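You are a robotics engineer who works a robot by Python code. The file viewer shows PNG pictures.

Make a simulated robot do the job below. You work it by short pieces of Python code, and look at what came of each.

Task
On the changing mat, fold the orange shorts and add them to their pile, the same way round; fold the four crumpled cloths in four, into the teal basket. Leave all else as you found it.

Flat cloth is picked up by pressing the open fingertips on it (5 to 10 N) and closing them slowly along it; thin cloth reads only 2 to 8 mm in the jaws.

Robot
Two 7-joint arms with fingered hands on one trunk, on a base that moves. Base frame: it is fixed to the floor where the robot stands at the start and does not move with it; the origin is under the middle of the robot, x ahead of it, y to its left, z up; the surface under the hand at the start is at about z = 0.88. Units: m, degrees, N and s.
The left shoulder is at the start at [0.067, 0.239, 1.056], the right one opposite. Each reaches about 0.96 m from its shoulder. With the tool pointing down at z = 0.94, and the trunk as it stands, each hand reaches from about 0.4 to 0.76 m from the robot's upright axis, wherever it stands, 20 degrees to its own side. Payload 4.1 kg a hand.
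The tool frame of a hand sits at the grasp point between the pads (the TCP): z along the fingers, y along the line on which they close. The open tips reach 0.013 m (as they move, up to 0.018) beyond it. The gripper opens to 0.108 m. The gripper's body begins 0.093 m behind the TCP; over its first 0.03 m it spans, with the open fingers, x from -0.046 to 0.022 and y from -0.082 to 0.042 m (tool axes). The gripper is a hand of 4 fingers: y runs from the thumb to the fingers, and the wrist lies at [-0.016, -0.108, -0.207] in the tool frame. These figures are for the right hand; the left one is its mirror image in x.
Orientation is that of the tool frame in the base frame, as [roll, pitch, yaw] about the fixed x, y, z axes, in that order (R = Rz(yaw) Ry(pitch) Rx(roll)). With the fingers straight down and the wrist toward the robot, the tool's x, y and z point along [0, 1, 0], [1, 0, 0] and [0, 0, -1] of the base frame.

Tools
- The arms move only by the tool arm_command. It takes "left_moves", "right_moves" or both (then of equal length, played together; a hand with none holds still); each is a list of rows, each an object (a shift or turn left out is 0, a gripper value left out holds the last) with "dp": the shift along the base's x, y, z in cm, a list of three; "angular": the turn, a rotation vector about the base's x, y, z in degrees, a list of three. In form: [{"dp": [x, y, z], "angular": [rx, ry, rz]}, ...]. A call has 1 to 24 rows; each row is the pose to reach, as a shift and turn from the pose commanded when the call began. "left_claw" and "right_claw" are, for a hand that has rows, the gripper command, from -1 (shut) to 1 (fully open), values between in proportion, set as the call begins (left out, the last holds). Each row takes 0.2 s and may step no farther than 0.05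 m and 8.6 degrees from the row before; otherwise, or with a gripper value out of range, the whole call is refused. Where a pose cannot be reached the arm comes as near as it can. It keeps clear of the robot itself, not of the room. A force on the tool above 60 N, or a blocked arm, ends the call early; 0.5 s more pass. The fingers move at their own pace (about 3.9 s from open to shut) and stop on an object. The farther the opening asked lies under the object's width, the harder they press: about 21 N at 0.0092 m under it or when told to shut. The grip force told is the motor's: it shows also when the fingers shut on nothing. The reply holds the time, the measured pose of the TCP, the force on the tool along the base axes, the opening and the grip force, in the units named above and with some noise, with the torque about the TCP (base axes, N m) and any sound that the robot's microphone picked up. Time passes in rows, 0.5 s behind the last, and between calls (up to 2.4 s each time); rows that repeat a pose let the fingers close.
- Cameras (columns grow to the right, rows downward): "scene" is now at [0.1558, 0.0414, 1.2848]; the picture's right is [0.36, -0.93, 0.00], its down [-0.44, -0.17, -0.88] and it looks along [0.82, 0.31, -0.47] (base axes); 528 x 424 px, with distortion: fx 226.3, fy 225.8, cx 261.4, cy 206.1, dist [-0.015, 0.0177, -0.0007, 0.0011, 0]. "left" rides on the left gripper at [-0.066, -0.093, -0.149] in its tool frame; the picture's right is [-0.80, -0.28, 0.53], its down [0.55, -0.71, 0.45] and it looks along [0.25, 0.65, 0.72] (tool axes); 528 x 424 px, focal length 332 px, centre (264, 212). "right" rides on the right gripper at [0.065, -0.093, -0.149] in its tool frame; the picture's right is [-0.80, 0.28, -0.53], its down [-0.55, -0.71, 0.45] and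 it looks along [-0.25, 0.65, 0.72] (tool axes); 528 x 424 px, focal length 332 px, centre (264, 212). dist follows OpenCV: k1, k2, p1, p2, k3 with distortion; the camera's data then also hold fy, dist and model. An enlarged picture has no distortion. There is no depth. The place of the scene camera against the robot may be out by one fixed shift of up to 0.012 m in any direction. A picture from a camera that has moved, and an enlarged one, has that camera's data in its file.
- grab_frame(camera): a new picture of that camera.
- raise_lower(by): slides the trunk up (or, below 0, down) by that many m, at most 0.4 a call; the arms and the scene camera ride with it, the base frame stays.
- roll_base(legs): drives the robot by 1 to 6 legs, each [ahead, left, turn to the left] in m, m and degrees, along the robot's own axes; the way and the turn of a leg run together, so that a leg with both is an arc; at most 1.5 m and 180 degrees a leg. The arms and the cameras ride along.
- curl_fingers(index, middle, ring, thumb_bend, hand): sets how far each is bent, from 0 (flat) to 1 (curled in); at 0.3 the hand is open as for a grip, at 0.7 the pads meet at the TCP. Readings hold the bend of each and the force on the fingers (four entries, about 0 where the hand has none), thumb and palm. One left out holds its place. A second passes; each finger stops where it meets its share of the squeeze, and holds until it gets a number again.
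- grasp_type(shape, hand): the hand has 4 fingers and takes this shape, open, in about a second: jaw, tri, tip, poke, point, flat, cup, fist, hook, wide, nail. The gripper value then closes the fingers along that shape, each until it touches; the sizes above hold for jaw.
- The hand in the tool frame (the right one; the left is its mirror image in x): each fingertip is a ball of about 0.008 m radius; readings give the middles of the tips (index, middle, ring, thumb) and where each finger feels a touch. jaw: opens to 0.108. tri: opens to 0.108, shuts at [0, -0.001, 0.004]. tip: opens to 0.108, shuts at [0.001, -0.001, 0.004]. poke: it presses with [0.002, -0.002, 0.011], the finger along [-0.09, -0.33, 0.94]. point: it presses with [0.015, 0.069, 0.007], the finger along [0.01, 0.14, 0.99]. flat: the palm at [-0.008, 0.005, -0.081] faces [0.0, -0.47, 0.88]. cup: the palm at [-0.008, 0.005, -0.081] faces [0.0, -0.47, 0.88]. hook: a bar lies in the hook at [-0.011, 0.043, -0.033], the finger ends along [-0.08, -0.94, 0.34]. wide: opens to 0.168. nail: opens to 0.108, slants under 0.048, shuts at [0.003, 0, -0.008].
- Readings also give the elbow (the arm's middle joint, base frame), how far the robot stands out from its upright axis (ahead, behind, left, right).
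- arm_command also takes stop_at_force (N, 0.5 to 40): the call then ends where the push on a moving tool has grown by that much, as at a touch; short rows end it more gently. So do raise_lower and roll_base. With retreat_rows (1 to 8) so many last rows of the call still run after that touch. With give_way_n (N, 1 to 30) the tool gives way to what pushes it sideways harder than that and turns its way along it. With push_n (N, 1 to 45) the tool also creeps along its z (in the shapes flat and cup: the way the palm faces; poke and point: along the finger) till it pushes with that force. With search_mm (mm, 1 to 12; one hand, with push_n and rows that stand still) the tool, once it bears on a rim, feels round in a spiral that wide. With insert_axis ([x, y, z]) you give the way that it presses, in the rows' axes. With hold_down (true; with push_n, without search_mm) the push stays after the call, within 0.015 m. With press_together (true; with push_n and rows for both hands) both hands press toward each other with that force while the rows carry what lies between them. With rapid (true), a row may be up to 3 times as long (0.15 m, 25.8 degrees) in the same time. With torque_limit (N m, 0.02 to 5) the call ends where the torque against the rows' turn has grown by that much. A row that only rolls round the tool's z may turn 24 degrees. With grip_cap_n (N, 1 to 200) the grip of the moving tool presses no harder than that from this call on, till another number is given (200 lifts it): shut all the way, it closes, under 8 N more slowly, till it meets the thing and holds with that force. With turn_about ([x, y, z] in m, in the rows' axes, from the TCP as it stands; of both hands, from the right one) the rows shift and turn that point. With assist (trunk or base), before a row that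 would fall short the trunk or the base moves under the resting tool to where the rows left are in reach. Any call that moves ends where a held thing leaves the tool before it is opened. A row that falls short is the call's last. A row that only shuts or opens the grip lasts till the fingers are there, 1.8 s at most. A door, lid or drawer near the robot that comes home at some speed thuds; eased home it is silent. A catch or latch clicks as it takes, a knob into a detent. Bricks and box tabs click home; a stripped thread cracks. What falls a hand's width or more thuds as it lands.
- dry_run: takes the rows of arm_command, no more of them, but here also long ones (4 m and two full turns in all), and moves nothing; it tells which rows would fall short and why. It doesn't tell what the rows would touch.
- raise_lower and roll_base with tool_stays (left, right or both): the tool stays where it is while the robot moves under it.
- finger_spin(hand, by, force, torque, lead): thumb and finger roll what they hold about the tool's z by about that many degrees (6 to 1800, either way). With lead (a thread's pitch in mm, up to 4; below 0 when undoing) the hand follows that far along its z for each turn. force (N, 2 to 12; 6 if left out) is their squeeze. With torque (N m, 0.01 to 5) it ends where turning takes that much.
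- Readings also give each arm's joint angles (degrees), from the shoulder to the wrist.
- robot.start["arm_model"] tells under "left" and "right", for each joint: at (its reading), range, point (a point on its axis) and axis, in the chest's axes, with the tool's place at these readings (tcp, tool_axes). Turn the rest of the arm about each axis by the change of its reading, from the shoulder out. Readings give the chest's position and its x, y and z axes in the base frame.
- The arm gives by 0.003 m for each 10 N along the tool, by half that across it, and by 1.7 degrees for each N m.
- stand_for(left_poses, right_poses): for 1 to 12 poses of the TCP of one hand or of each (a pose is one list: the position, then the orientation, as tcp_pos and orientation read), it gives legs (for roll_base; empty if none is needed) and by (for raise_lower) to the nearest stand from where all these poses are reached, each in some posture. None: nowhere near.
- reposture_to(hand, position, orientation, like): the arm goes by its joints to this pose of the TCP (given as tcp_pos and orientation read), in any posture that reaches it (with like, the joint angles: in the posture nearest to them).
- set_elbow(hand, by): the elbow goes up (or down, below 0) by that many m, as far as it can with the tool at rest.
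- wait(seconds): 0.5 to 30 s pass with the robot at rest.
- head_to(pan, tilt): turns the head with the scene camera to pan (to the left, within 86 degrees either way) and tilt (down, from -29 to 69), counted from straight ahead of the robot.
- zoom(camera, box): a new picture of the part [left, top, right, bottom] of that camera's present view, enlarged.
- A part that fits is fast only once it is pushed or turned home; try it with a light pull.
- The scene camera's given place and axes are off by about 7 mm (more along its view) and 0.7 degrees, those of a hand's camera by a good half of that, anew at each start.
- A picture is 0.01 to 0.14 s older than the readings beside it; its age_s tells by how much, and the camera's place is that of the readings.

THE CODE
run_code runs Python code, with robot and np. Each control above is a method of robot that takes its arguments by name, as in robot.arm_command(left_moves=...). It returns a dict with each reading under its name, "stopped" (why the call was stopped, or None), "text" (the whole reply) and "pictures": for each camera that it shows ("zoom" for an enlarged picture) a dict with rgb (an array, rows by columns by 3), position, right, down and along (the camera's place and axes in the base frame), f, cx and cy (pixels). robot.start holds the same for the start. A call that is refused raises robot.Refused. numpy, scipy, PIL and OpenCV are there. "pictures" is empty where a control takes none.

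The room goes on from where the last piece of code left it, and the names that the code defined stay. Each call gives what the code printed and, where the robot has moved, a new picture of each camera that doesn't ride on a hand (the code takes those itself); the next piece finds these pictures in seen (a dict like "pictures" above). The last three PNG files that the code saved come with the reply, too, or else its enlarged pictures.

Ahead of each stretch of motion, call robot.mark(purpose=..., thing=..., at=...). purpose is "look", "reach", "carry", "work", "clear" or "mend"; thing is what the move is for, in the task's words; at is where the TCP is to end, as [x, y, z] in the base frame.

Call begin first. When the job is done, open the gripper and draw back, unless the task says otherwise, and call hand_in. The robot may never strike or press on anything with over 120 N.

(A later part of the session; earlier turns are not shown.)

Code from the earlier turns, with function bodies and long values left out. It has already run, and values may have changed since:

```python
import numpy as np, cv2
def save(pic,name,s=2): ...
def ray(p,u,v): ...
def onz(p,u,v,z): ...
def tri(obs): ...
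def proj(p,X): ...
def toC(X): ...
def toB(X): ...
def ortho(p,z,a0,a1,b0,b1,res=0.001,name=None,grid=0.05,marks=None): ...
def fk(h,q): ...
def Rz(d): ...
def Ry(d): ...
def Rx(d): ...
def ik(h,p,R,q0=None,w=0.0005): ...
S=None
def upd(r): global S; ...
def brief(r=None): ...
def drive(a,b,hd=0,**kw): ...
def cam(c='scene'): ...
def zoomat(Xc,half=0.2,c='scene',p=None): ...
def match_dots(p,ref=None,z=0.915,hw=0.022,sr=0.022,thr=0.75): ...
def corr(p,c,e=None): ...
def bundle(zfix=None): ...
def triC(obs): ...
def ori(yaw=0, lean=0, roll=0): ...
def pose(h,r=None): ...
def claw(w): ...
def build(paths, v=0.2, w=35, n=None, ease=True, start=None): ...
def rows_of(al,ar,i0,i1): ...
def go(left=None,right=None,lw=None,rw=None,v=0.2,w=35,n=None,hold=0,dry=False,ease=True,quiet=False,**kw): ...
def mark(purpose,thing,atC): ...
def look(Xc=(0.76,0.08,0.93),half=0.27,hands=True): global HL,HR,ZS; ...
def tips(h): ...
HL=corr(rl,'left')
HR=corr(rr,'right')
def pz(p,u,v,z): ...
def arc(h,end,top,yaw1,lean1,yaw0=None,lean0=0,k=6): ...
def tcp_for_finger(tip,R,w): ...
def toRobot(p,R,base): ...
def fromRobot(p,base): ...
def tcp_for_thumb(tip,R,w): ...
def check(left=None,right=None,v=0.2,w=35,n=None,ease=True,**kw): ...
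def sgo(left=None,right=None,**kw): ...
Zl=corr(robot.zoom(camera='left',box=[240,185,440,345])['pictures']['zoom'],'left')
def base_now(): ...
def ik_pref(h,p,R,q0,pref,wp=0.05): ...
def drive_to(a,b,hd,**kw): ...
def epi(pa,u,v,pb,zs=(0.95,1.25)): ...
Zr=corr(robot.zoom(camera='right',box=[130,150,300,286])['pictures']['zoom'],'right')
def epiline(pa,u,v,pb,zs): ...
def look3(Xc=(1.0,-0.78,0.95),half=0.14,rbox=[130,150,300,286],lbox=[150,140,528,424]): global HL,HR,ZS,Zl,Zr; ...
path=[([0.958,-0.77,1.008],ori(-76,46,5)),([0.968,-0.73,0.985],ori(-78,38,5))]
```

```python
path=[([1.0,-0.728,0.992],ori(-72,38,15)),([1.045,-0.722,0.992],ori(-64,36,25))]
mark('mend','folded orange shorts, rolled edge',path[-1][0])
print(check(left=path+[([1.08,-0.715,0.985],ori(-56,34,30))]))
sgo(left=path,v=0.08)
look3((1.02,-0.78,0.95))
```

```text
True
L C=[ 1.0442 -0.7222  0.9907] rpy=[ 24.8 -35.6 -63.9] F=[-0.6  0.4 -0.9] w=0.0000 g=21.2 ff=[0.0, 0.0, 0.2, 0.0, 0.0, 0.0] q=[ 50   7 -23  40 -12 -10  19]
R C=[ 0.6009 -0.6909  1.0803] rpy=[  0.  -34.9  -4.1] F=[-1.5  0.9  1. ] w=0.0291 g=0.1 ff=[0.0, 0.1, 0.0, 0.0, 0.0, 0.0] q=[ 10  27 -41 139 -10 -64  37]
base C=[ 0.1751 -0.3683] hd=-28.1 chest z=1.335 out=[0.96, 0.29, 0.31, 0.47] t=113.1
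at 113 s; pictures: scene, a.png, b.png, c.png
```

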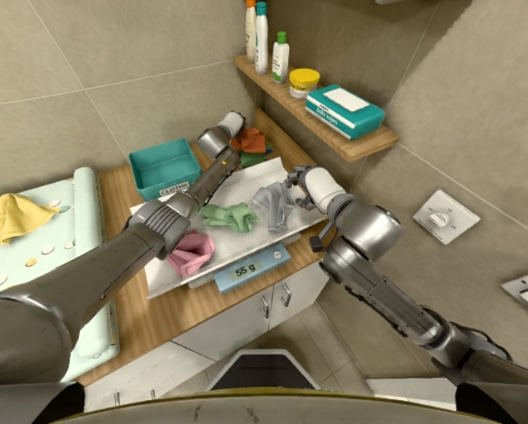

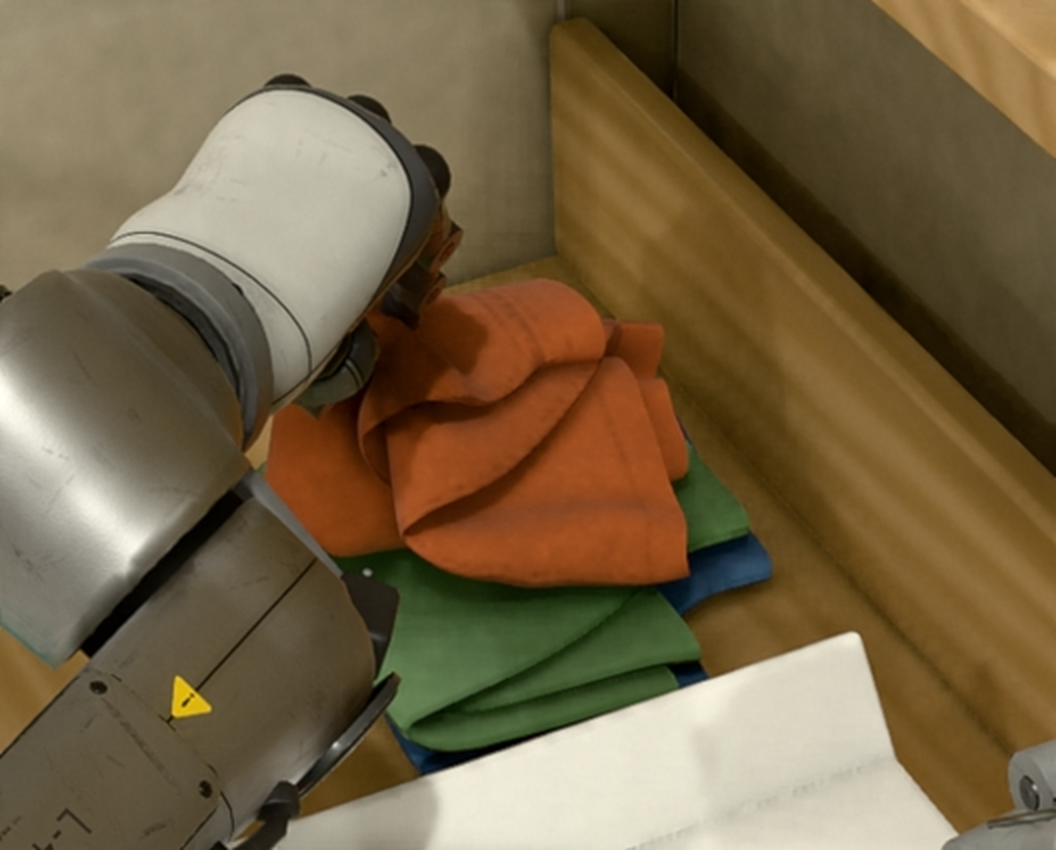

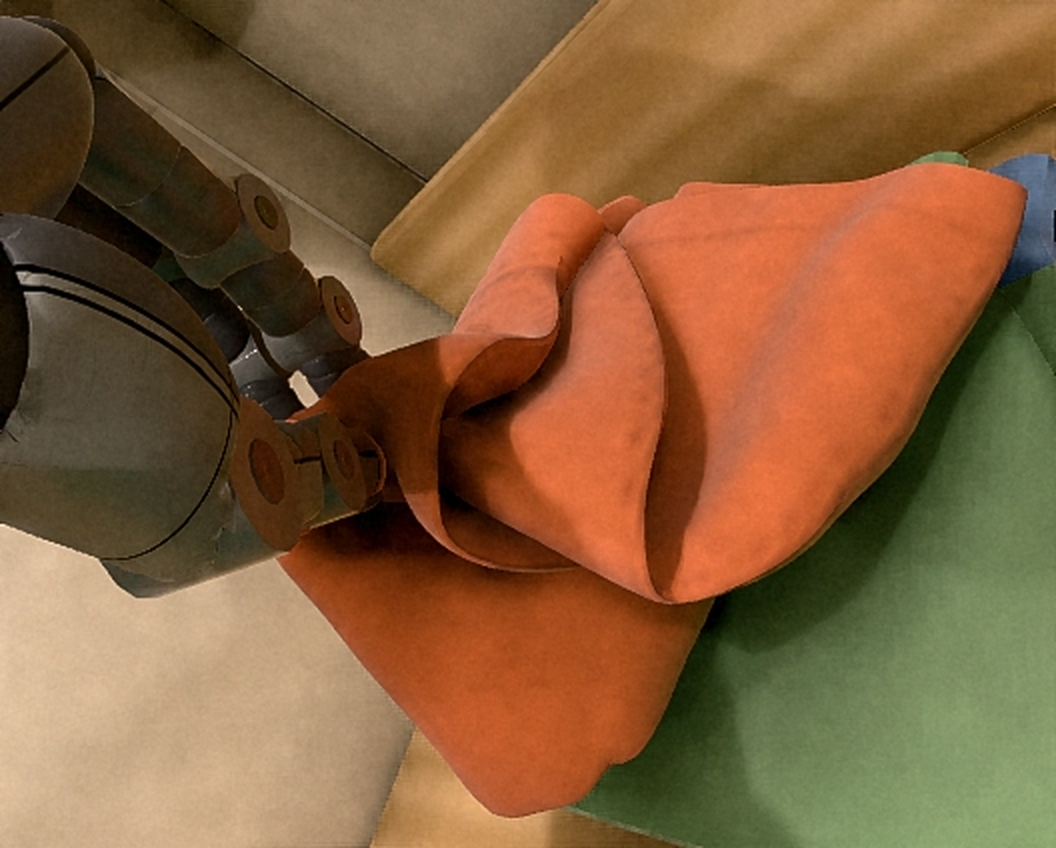

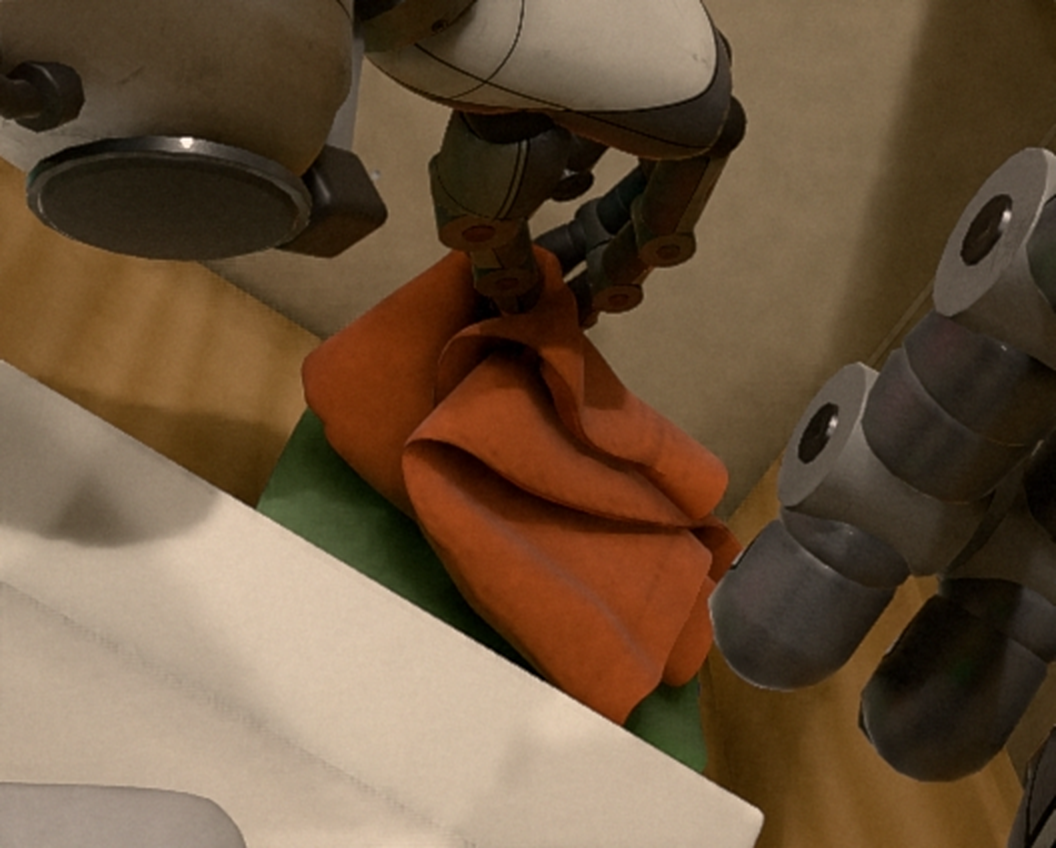

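```python
print('fold far corner',triC([(Zl,505,817),(Zr,303,366)]))
print('notch',triC([(Zl,635,758),(Zr,328,440),(ZS,335,555)]))
print('notch2',triC([(Zl,635,758),(Zr,328,440)]))
print('hem near',triC([(Zl,1025,190),(Zr,625,720),(ZS,688,575)]))
print('inner fold near',triC([(Zl,665,600),(Zr,405,450),(ZS,402,535)]))
print('inner band',triC([(ZS,662,325),(Zl,645,200)]))
for u,v in [(335,555),(400,548)]: print(pz(ZS,u,v,0.907))
```

```text
fold far corner (array([ 1.0396, -0.6804,  0.9311]), array([0.0011, 0.0011]))
notch (array([ 1.0241, -0.6971,  0.9206]), array([0.0014, 0.0012, 0.0004]))
notch2 (array([ 1.0214, -0.6966,  0.9218]), array([0.0012, 0.0012]))
hem near (array([ 0.9613, -0.8026,  0.9177]), array([0.0021, 0.0026, 0.0005]))
inner fold near (array([ 0.9995, -0.7133,  0.9398]), array([0.0015, 0.0011, 0.0008]))
inner band (array([ 1.0658, -0.8504,  0.9367]), array([0.0034, 0.0034]))
[ 1.0413 -0.7032  0.907 ]
[ 1.034  -0.7252  0.907 ]
at 113 s; pictures: none, as the robot has not moved
```

```python
path=[([1.015,-0.716,0.99],ori(-70,34,20)),([0.985,-0.708,0.978],ori(-77,28,14)),([0.962,-0.70,0.958],ori(-82,22,8))]
mark('mend','folded orange shorts, far flap',path[-1][0])
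sgo(left=path,v=0.07)
look3((1.0,-0.77,0.93))
```

```text
L C=[ 0.963  -0.6992  0.9588] rpy=[  8.3 -22.2 -81.9] F=[-0.1  0.7 -1.6] w=0.0000 g=21.3 ff=[0.0, 0.0, 0.0, 0.0, 0.0, 0.0] q=[  74   34 -106   60   55    9   33]
R C=[ 0.601  -0.6907  1.0803] rpy=[  0.  -34.9  -4.1] F=[-1.7  0.4  0.9] w=0.0291 g=0.1 ff=[0.0, 0.0, 0.0, 0.0, 0.0, 0.0] q=[ 10  27 -41 139 -10 -64  37]
base C=[ 0.1752 -0.3683] hd=-28.1 chest z=1.335 out=[0.89, 0.29, 0.43, 0.47] t=116.2
at 116 s; pictures: scene, a.png, b.png, c.png
```

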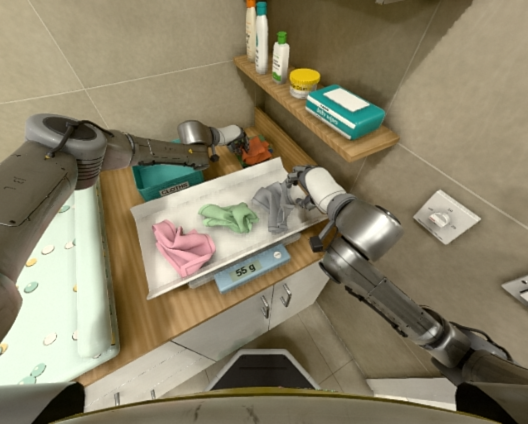

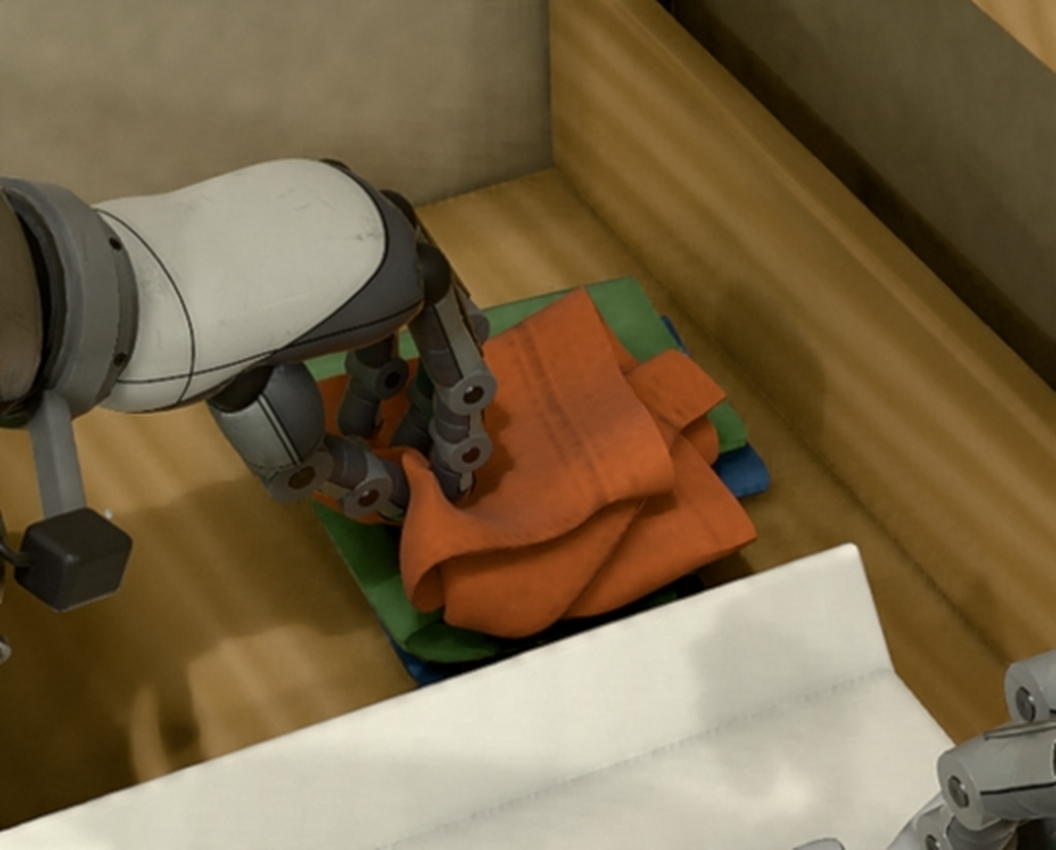

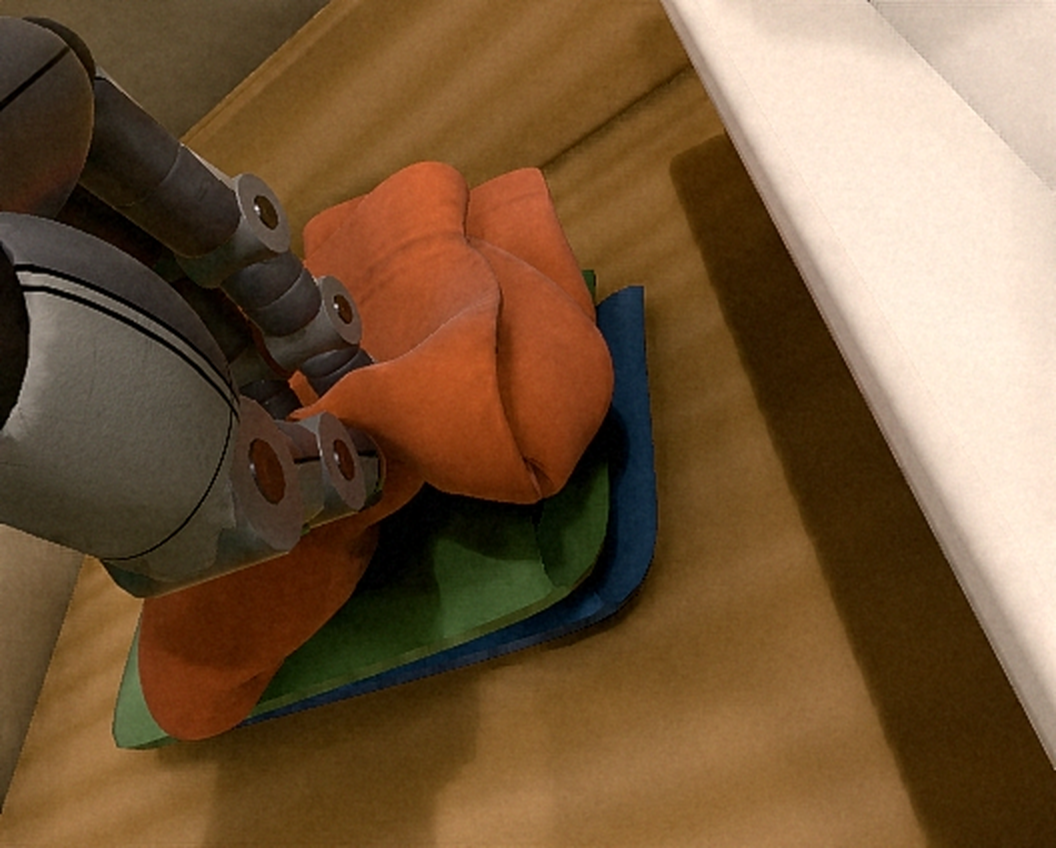

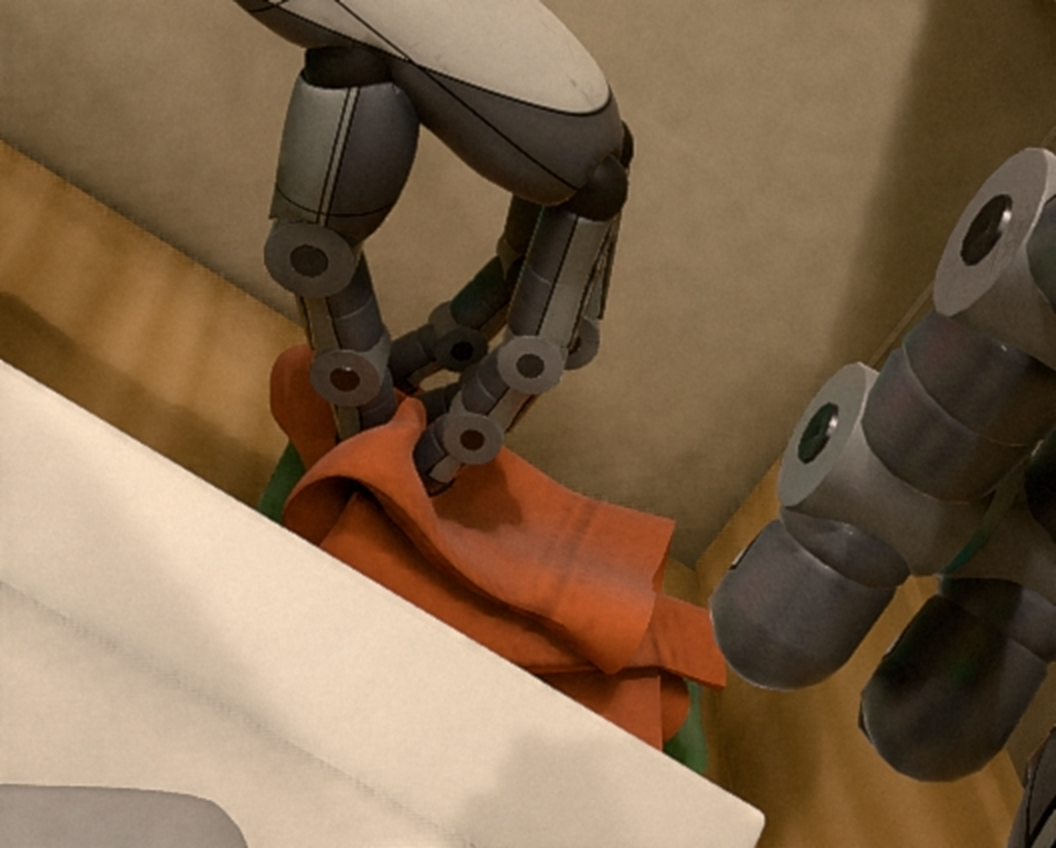

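```python
path=[([0.952,-0.697,0.94],ori(-84,16,6)),([0.962,-0.697,0.933],ori(-83,14,7)),([0.99,-0.699,0.932],ori(-80,14,10)),([1.02,-0.70,0.932],ori(-76,14,14))]
mark('carry','folded orange shorts onto their pile',path[-1][0])
sgo(left=path,v=0.06)
look3((1.01,-0.77,0.93))
```

```text
L C=[ 1.0203 -0.7012  0.9318] rpy=[ 13.6 -13.9 -76.3] F=[-0.9  0.7  1.7] w=0.0000 g=21.2 ff=[0.0, 0.0, 0.1, 0.0, 0.0, 0.1] q=[  77   18 -136   31   54   18   61]
R C=[ 0.6006 -0.6907  1.0805] rpy=[  0.  -34.9  -4.1] F=[-1.9  0.4  0.9] w=0.0291 g=0.0 ff=[0.1, 0.0, 0.0, 0.2, 0.0, 0.0] q=[ 10  27 -41 139 -10 -64  37]
base C=[ 0.1751 -0.3683] hd=-28.1 chest z=1.334 out=[0.94, 0.29, 0.32, 0.47] t=118.5
at 119 s; pictures: scene, a.png, b.png, c.png
```

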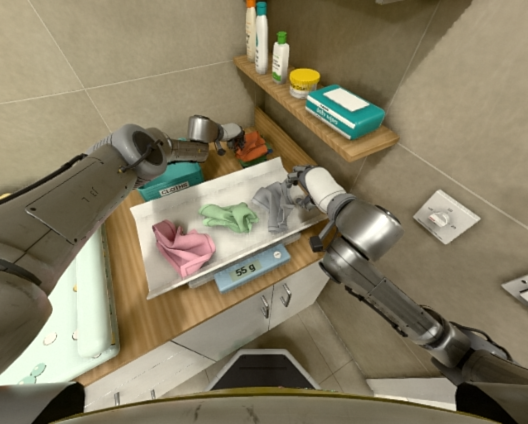

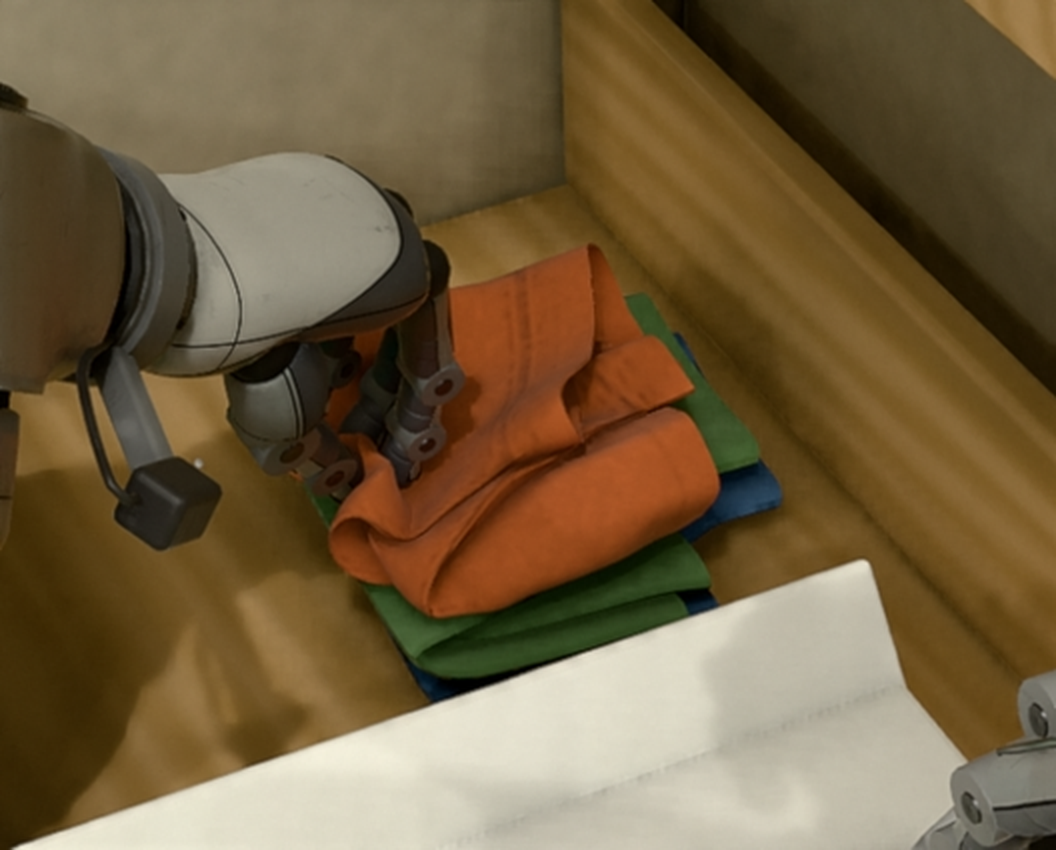

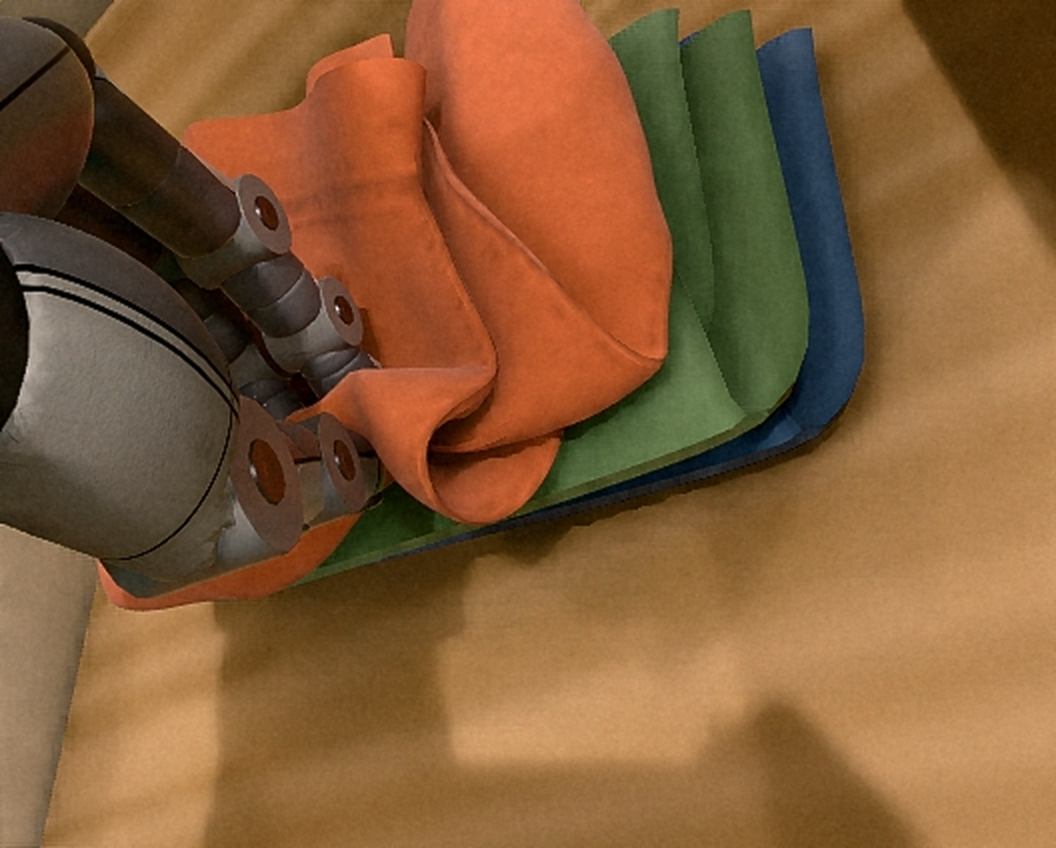

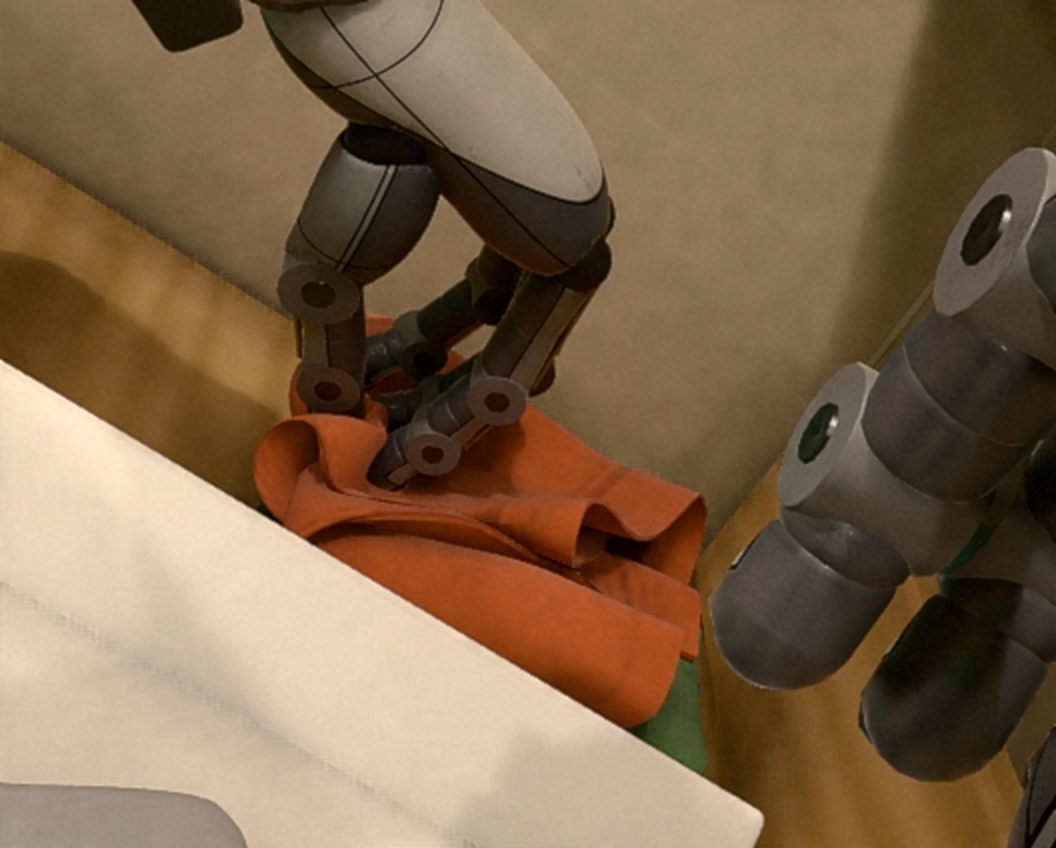

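```python
p,R=pose('left')
mark('clear','folded orange shorts',[0.97,-0.62,1.06])
go(left=[(p+[0,0.004,0.005],None)],lw=0.03,n=5,ease=False,quiet=True)
sgo(left=[(p+[-0.003,0.012,0.035],None),([0.985,-0.64,1.04],ori(-72,15,10))],v=0.1)
look3((1.01,-0.77,0.92),lbox=[200,0,528,300])
HL=corr(cam('left'),'left');save(HL,'b.png')
```

```text
L C=[ 0.9849 -0.6404  1.039 ] rpy=[ 10.1 -14.7 -72. ] F=[-0.1  0.6 -0.1] w=0.0316 g=0.1 ff=[0.0, 0.0, 0.0, 0.0, 0.1, 0.0] q=[  83   46 -108   75   40   -7   55]
R C=[ 0.6013 -0.6906  1.0802] rpy=[  0.  -34.9  -4.1] F=[-1.4  0.6  1.2] w=0.0291 g=0.0 ff=[0.0, 0.1, 0.0, 0.0, 0.0, 0.1] q=[ 10  27 -41 139 -10 -64  37]
base C=[ 0.1751 -0.3683] hd=-28.1 chest z=1.334 out=[0.9, 0.29, 0.48, 0.47] t=123.6
at 124 s; pictures: scene, a.png, c.png, b.png
```

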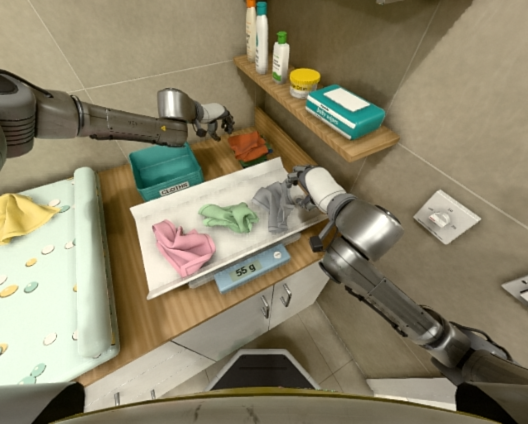

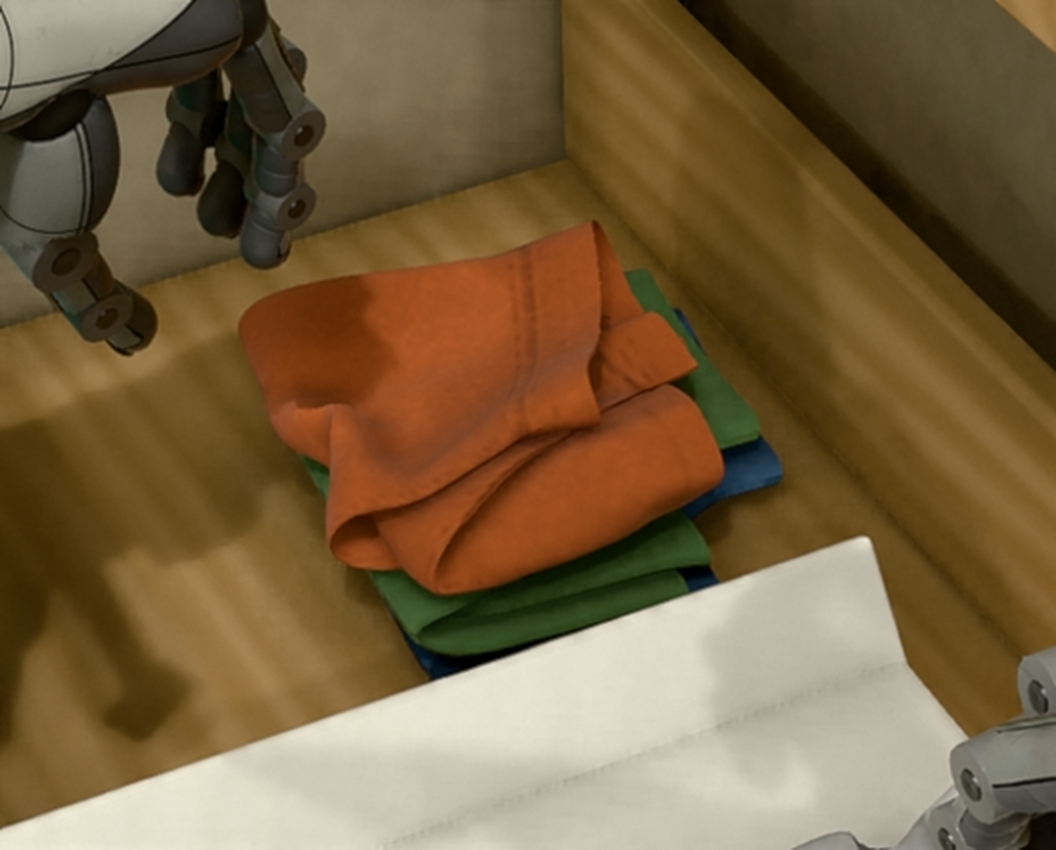

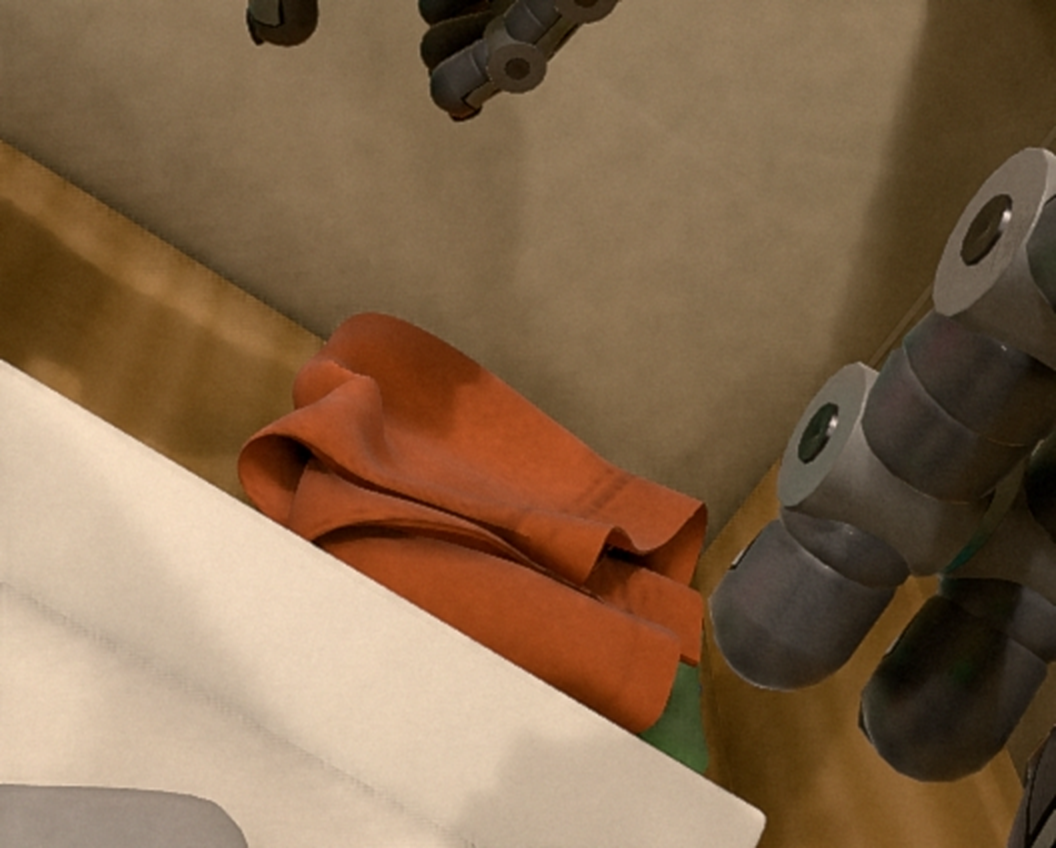

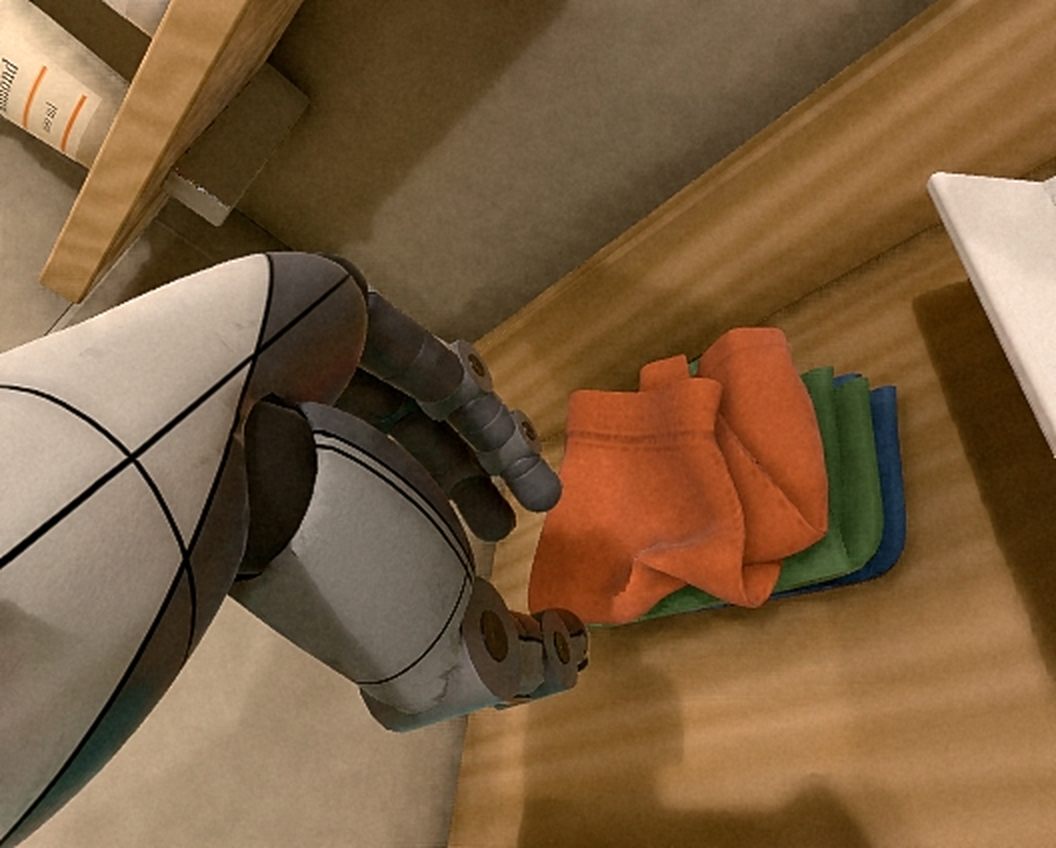

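```python
for nm,o in [('waist far',[(ZS,596,221),(Zr,702,500),(HL,571,392)]),('waist near',[(ZS,597,425),(Zr,586,582),(HL,720,385)]),('inner band',[(ZS,697,365),(Zr,697,662),(HL,686,355)]),
 ('inner fold near',[(ZS,437,592),(HL,826,535)]),('pinch',[(ZS,333,405),(Zr,372,378),(HL,636,558)]),('far fold',[(ZS,245,312),(Zr,360,314)]),('hem roll top',[(ZS,680,388),(Zr,675,632),(HL,730,330)]),('hem roll near',[(ZS,722,475),(Zr,655,722),(HL,783,333)])]:
    print(nm,triC(o))
save(zoomat((1.0,-0.77,0.92),0.1),'a.png')
save(robot.zoom(camera='left',box=[255,150,465,318])['pictures']['zoom'],'b.png')
```

```text
waist far (array([ 1.0651, -0.8154,  0.9547]), array([0.0008, 0.0006, 0.0003]))
waist near (array([ 0.9735, -0.7713,  0.9448]), array([0.0021, 0.0013, 0.001 ]))
inner band (array([ 1.0023, -0.8244,  0.9301]), array([0.0008, 0.0007, 0.0007]))
inner fold near (array([ 0.9508, -0.6971,  0.917 ]), array([0.0003, 0.0003]))
pinch (array([ 1.0236, -0.6961,  0.9452]), array([0.0016, 0.0012, 0.0004]))
far fold (array([ 1.1015, -0.6934,  0.9342]), array([0.0001, 0.0001]))
hem roll top (array([ 0.9643, -0.7984,  0.9513]), array([0.0034, 0.0019, 0.0018]))
hem roll near (array([ 0.9469, -0.8039,  0.9294]), array([0.0008, 0.0018, 0.001 ]))
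at 124 s; pictures: a.png, b.png
```

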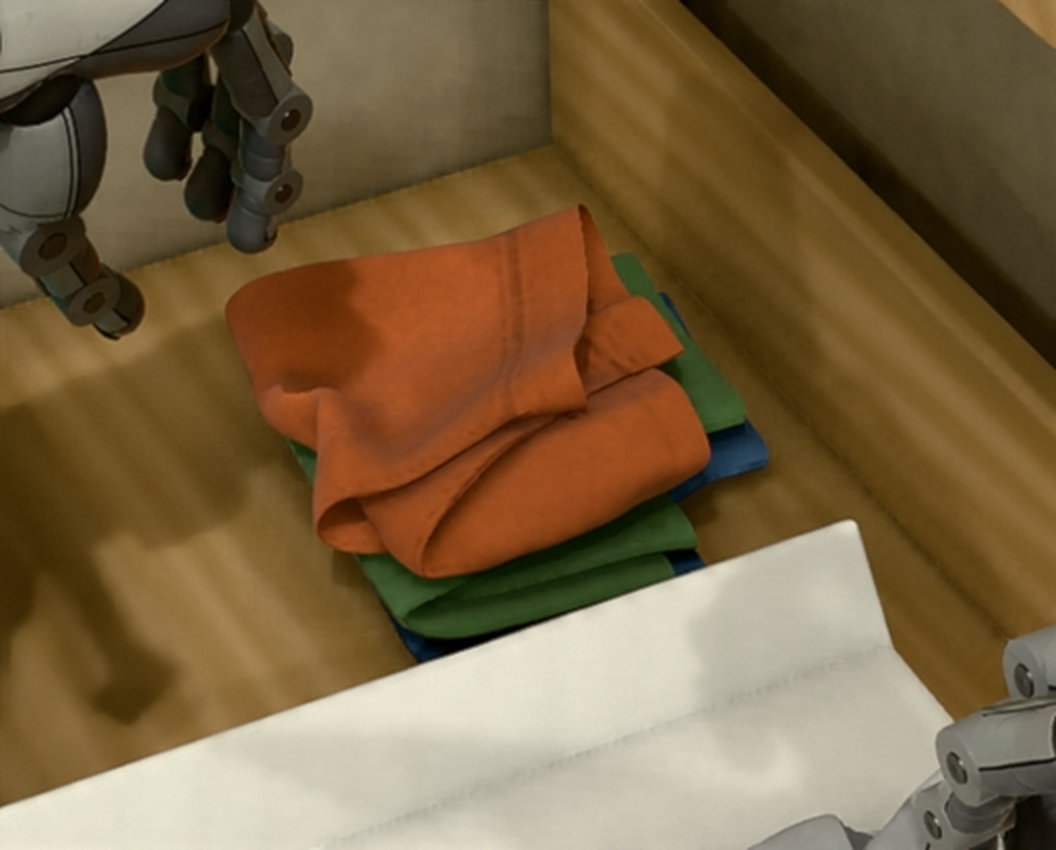

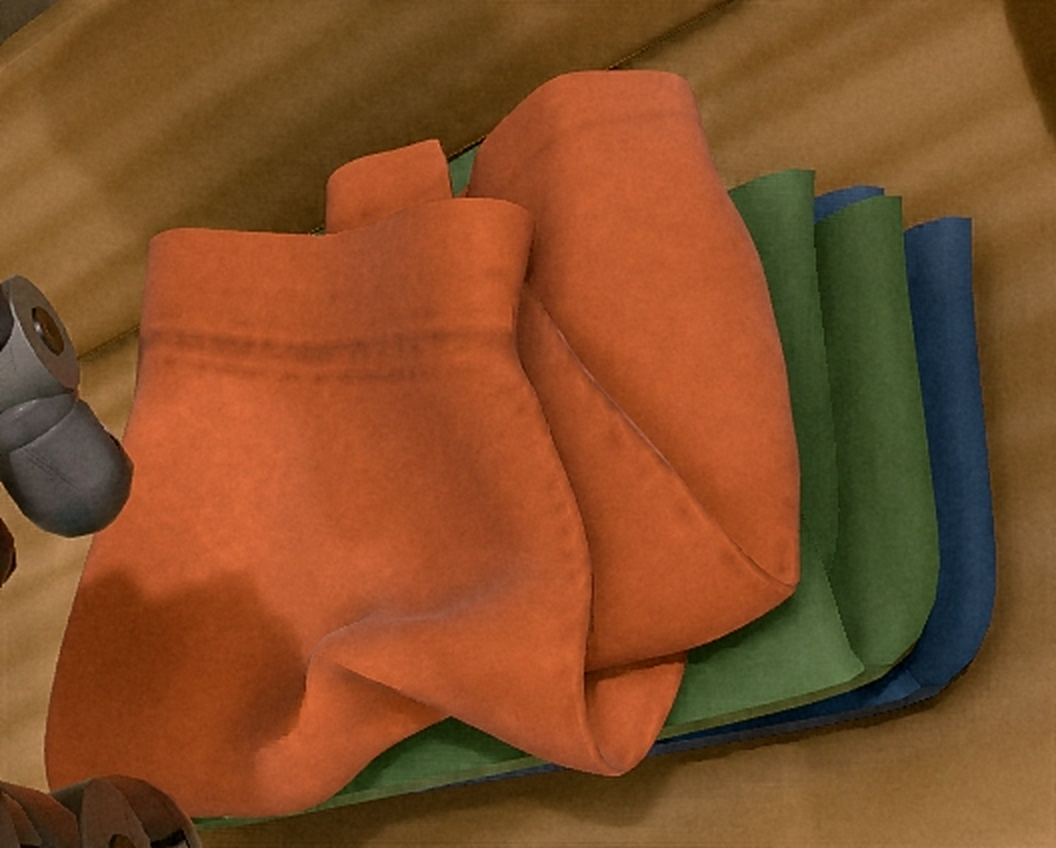

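```python
B=base_now()
for Bt in [(0.19,-0.41,-40,1.245),(0.19,-0.40,-38,1.245)]:
    qr=np.array(S['right_joint angles'],float);ql=np.array(S['left_joint angles'],float)
    for t in np.linspace(0,1,5)[1:]:
        Bi=np.array(B)+(np.array(Bt)-B)*t
        qr,ep,er=ik('right',*toRobot(*pose('right'),Bi),qr,w=0.02)
        ql,ep2,er2=ik('left',*toRobot(*pose('left'),Bi),ql,w=0.02)
    print(Bt,qr.round(),round(ep,4),fromRobot(fk('right',qr)[2][[1,3,5]],Bt).round(2).tolist(),ql.round(),fromRobot(fk('left',ql)[2][[1,3,5]],Bt).round(2).tolist())
    for pp,RR in [([1.015,-0.775,0.925],ori(-50,22,5)),([1.065,-0.78,0.925],ori(-45,25,5)),([0.95,-0.785,0.92],ori(-30,15,0))]:
        ql,ep,er=ik('left',*toRobot(pp,RR,Bt),ql,w=0.005);print('   ',ql.round(),round(ep,4),fromRobot(fk('left',ql)[2][[3,5]],Bt).round(2).tolist())
```

```text
(0.19, -0.41, -40, 1.245) [ 29.  14. -50. 140.  -4. -82.  35.] 0.0 [[0.09, -0.64, 1.25], [0.22, -0.82, 0.93], [0.39, -0.69, 1.19]] [  87.   74. -110.   98.   39.  -12.   57.] [[0.41, -0.29, 1.27], [0.78, -0.21, 1.34], [0.92, -0.5, 1.21]]
    [ 65.  47. -87.  70.  13. -28.  84.] 0.0 [[0.78, -0.34, 1.17], [0.9, -0.64, 1.08]]
    [ 65.  42. -85.  57.  11. -24.  86.] 0.0 [[0.77, -0.37, 1.15], [0.93, -0.65, 1.07]]
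    [ 66.  43. -84.  81.  22. -56.  92.] 0.0 [[0.77, -0.36, 1.17], [0.82, -0.69, 1.09]]
(0.19, -0.4, -38, 1.245) [ 28.  17. -47. 142.  -3. -82.  36.] 0.0 [[0.1, -0.64, 1.25], [0.22, -0.82, 0.93], [0.39, -0.69, 1.19]] [  89.   69. -111.   95.   40.  -11.   57.] [[0.4, -0.27, 1.27], [0.77, -0.21, 1.34], [0.92, -0.5, 1.21]]
    [ 68.  43. -89.  66.  15. -26.  83.] 0.0 [[0.77, -0.34, 1.17], [0.9, -0.64, 1.08]]
    [ 67.  37. -86.  51.  13. -22.  84.] 0.0 [[0.76, -0.37, 1.15], [0.93, -0.65, 1.07]]
    [ 68.  39. -85.  77.  24. -55.  91.] 0.0 [[0.76, -0.37, 1.17], [0.82, -0.69, 1.09]]
at 124 s; pictures: none, as the robot has not moved
```

```python
mark('mend','folded orange shorts, arched legs',pose('left')[0])
upd(robot.raise_lower(by=-0.10,tool_stays='both'));brief();print(toC(S['right_elbow']),toC(S['left_elbow']))
if toC(S['right_elbow'])[1]>-0.83:
    drive_to(0.195,-0.385,-32,tool_stays='both');print(toC(S['right_elbow']),toC(S['left_elbow']))
look3((1.0,-0.77,0.92),0.11,lbox=[255,150,465,318])
```

```text
L C=[ 0.9847 -0.6404  1.0403] rpy=[ 10.1 -14.9 -72. ] F=[ 0.7  0.4 -0.5] w=0.0316 g=0.0 ff=[0.0, 0.0, 0.1, 0.1, 0.1, 0.1] q=[  90   48 -113   79   44   -6   56]
R C=[ 0.6009 -0.6907  1.0805] rpy=[  0.  -34.9  -4.1] F=[-1.   0.3  0.2] w=0.0291 g=0.1 ff=[0.1, 0.0, 0.0, 0.0, 0.0, 0.1] q=[ 17  27 -40 144  -6 -74  37]
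base C=[ 0.1751 -0.3683] hd=-28.1 chest z=1.284 out=[0.9, 0.29, 0.48, 0.47] t=124.9
[ 0.1774 -0.8121  0.957 ] [ 0.7469 -0.2245  1.346 ]
STOPPED: stopped in leg 1: the robot was blocked (the scanner: something stands in an arm's way); the commanded pose is now the measured one
L C=[ 0.9845 -0.6417  1.0391] rpy=[ 10.1 -14.8 -72. ] F=[ 0.   0.3 -0.8] w=0.0316 g=0.0 ff=[0.0, 0.1, 0.0, 0.0, 0.0, 0.0] q=[  88   53 -109   84   40  -10   57]
R C=[ 0.601  -0.6915  1.0803] rpy=[  0.  -34.8  -4.3] F=[-1.   1.2  1. ] w=0.0291 g=0.1 ff=[0.0, 0.0, 0.1, 0.0, 0.0, 0.0] q=[ 18  25 -42 144  -7 -75  37]
base C=[ 0.1855 -0.3825] hd=-30.1 chest z=1.284 out=[0.88, 0.29, 0.52, 0.46] t=127.9
[ 0.1815 -0.8126  0.954 ] [ 0.7621 -0.2153  1.34  ]
at 128 s; pictures: scene, a.png, b.png, c.png
```

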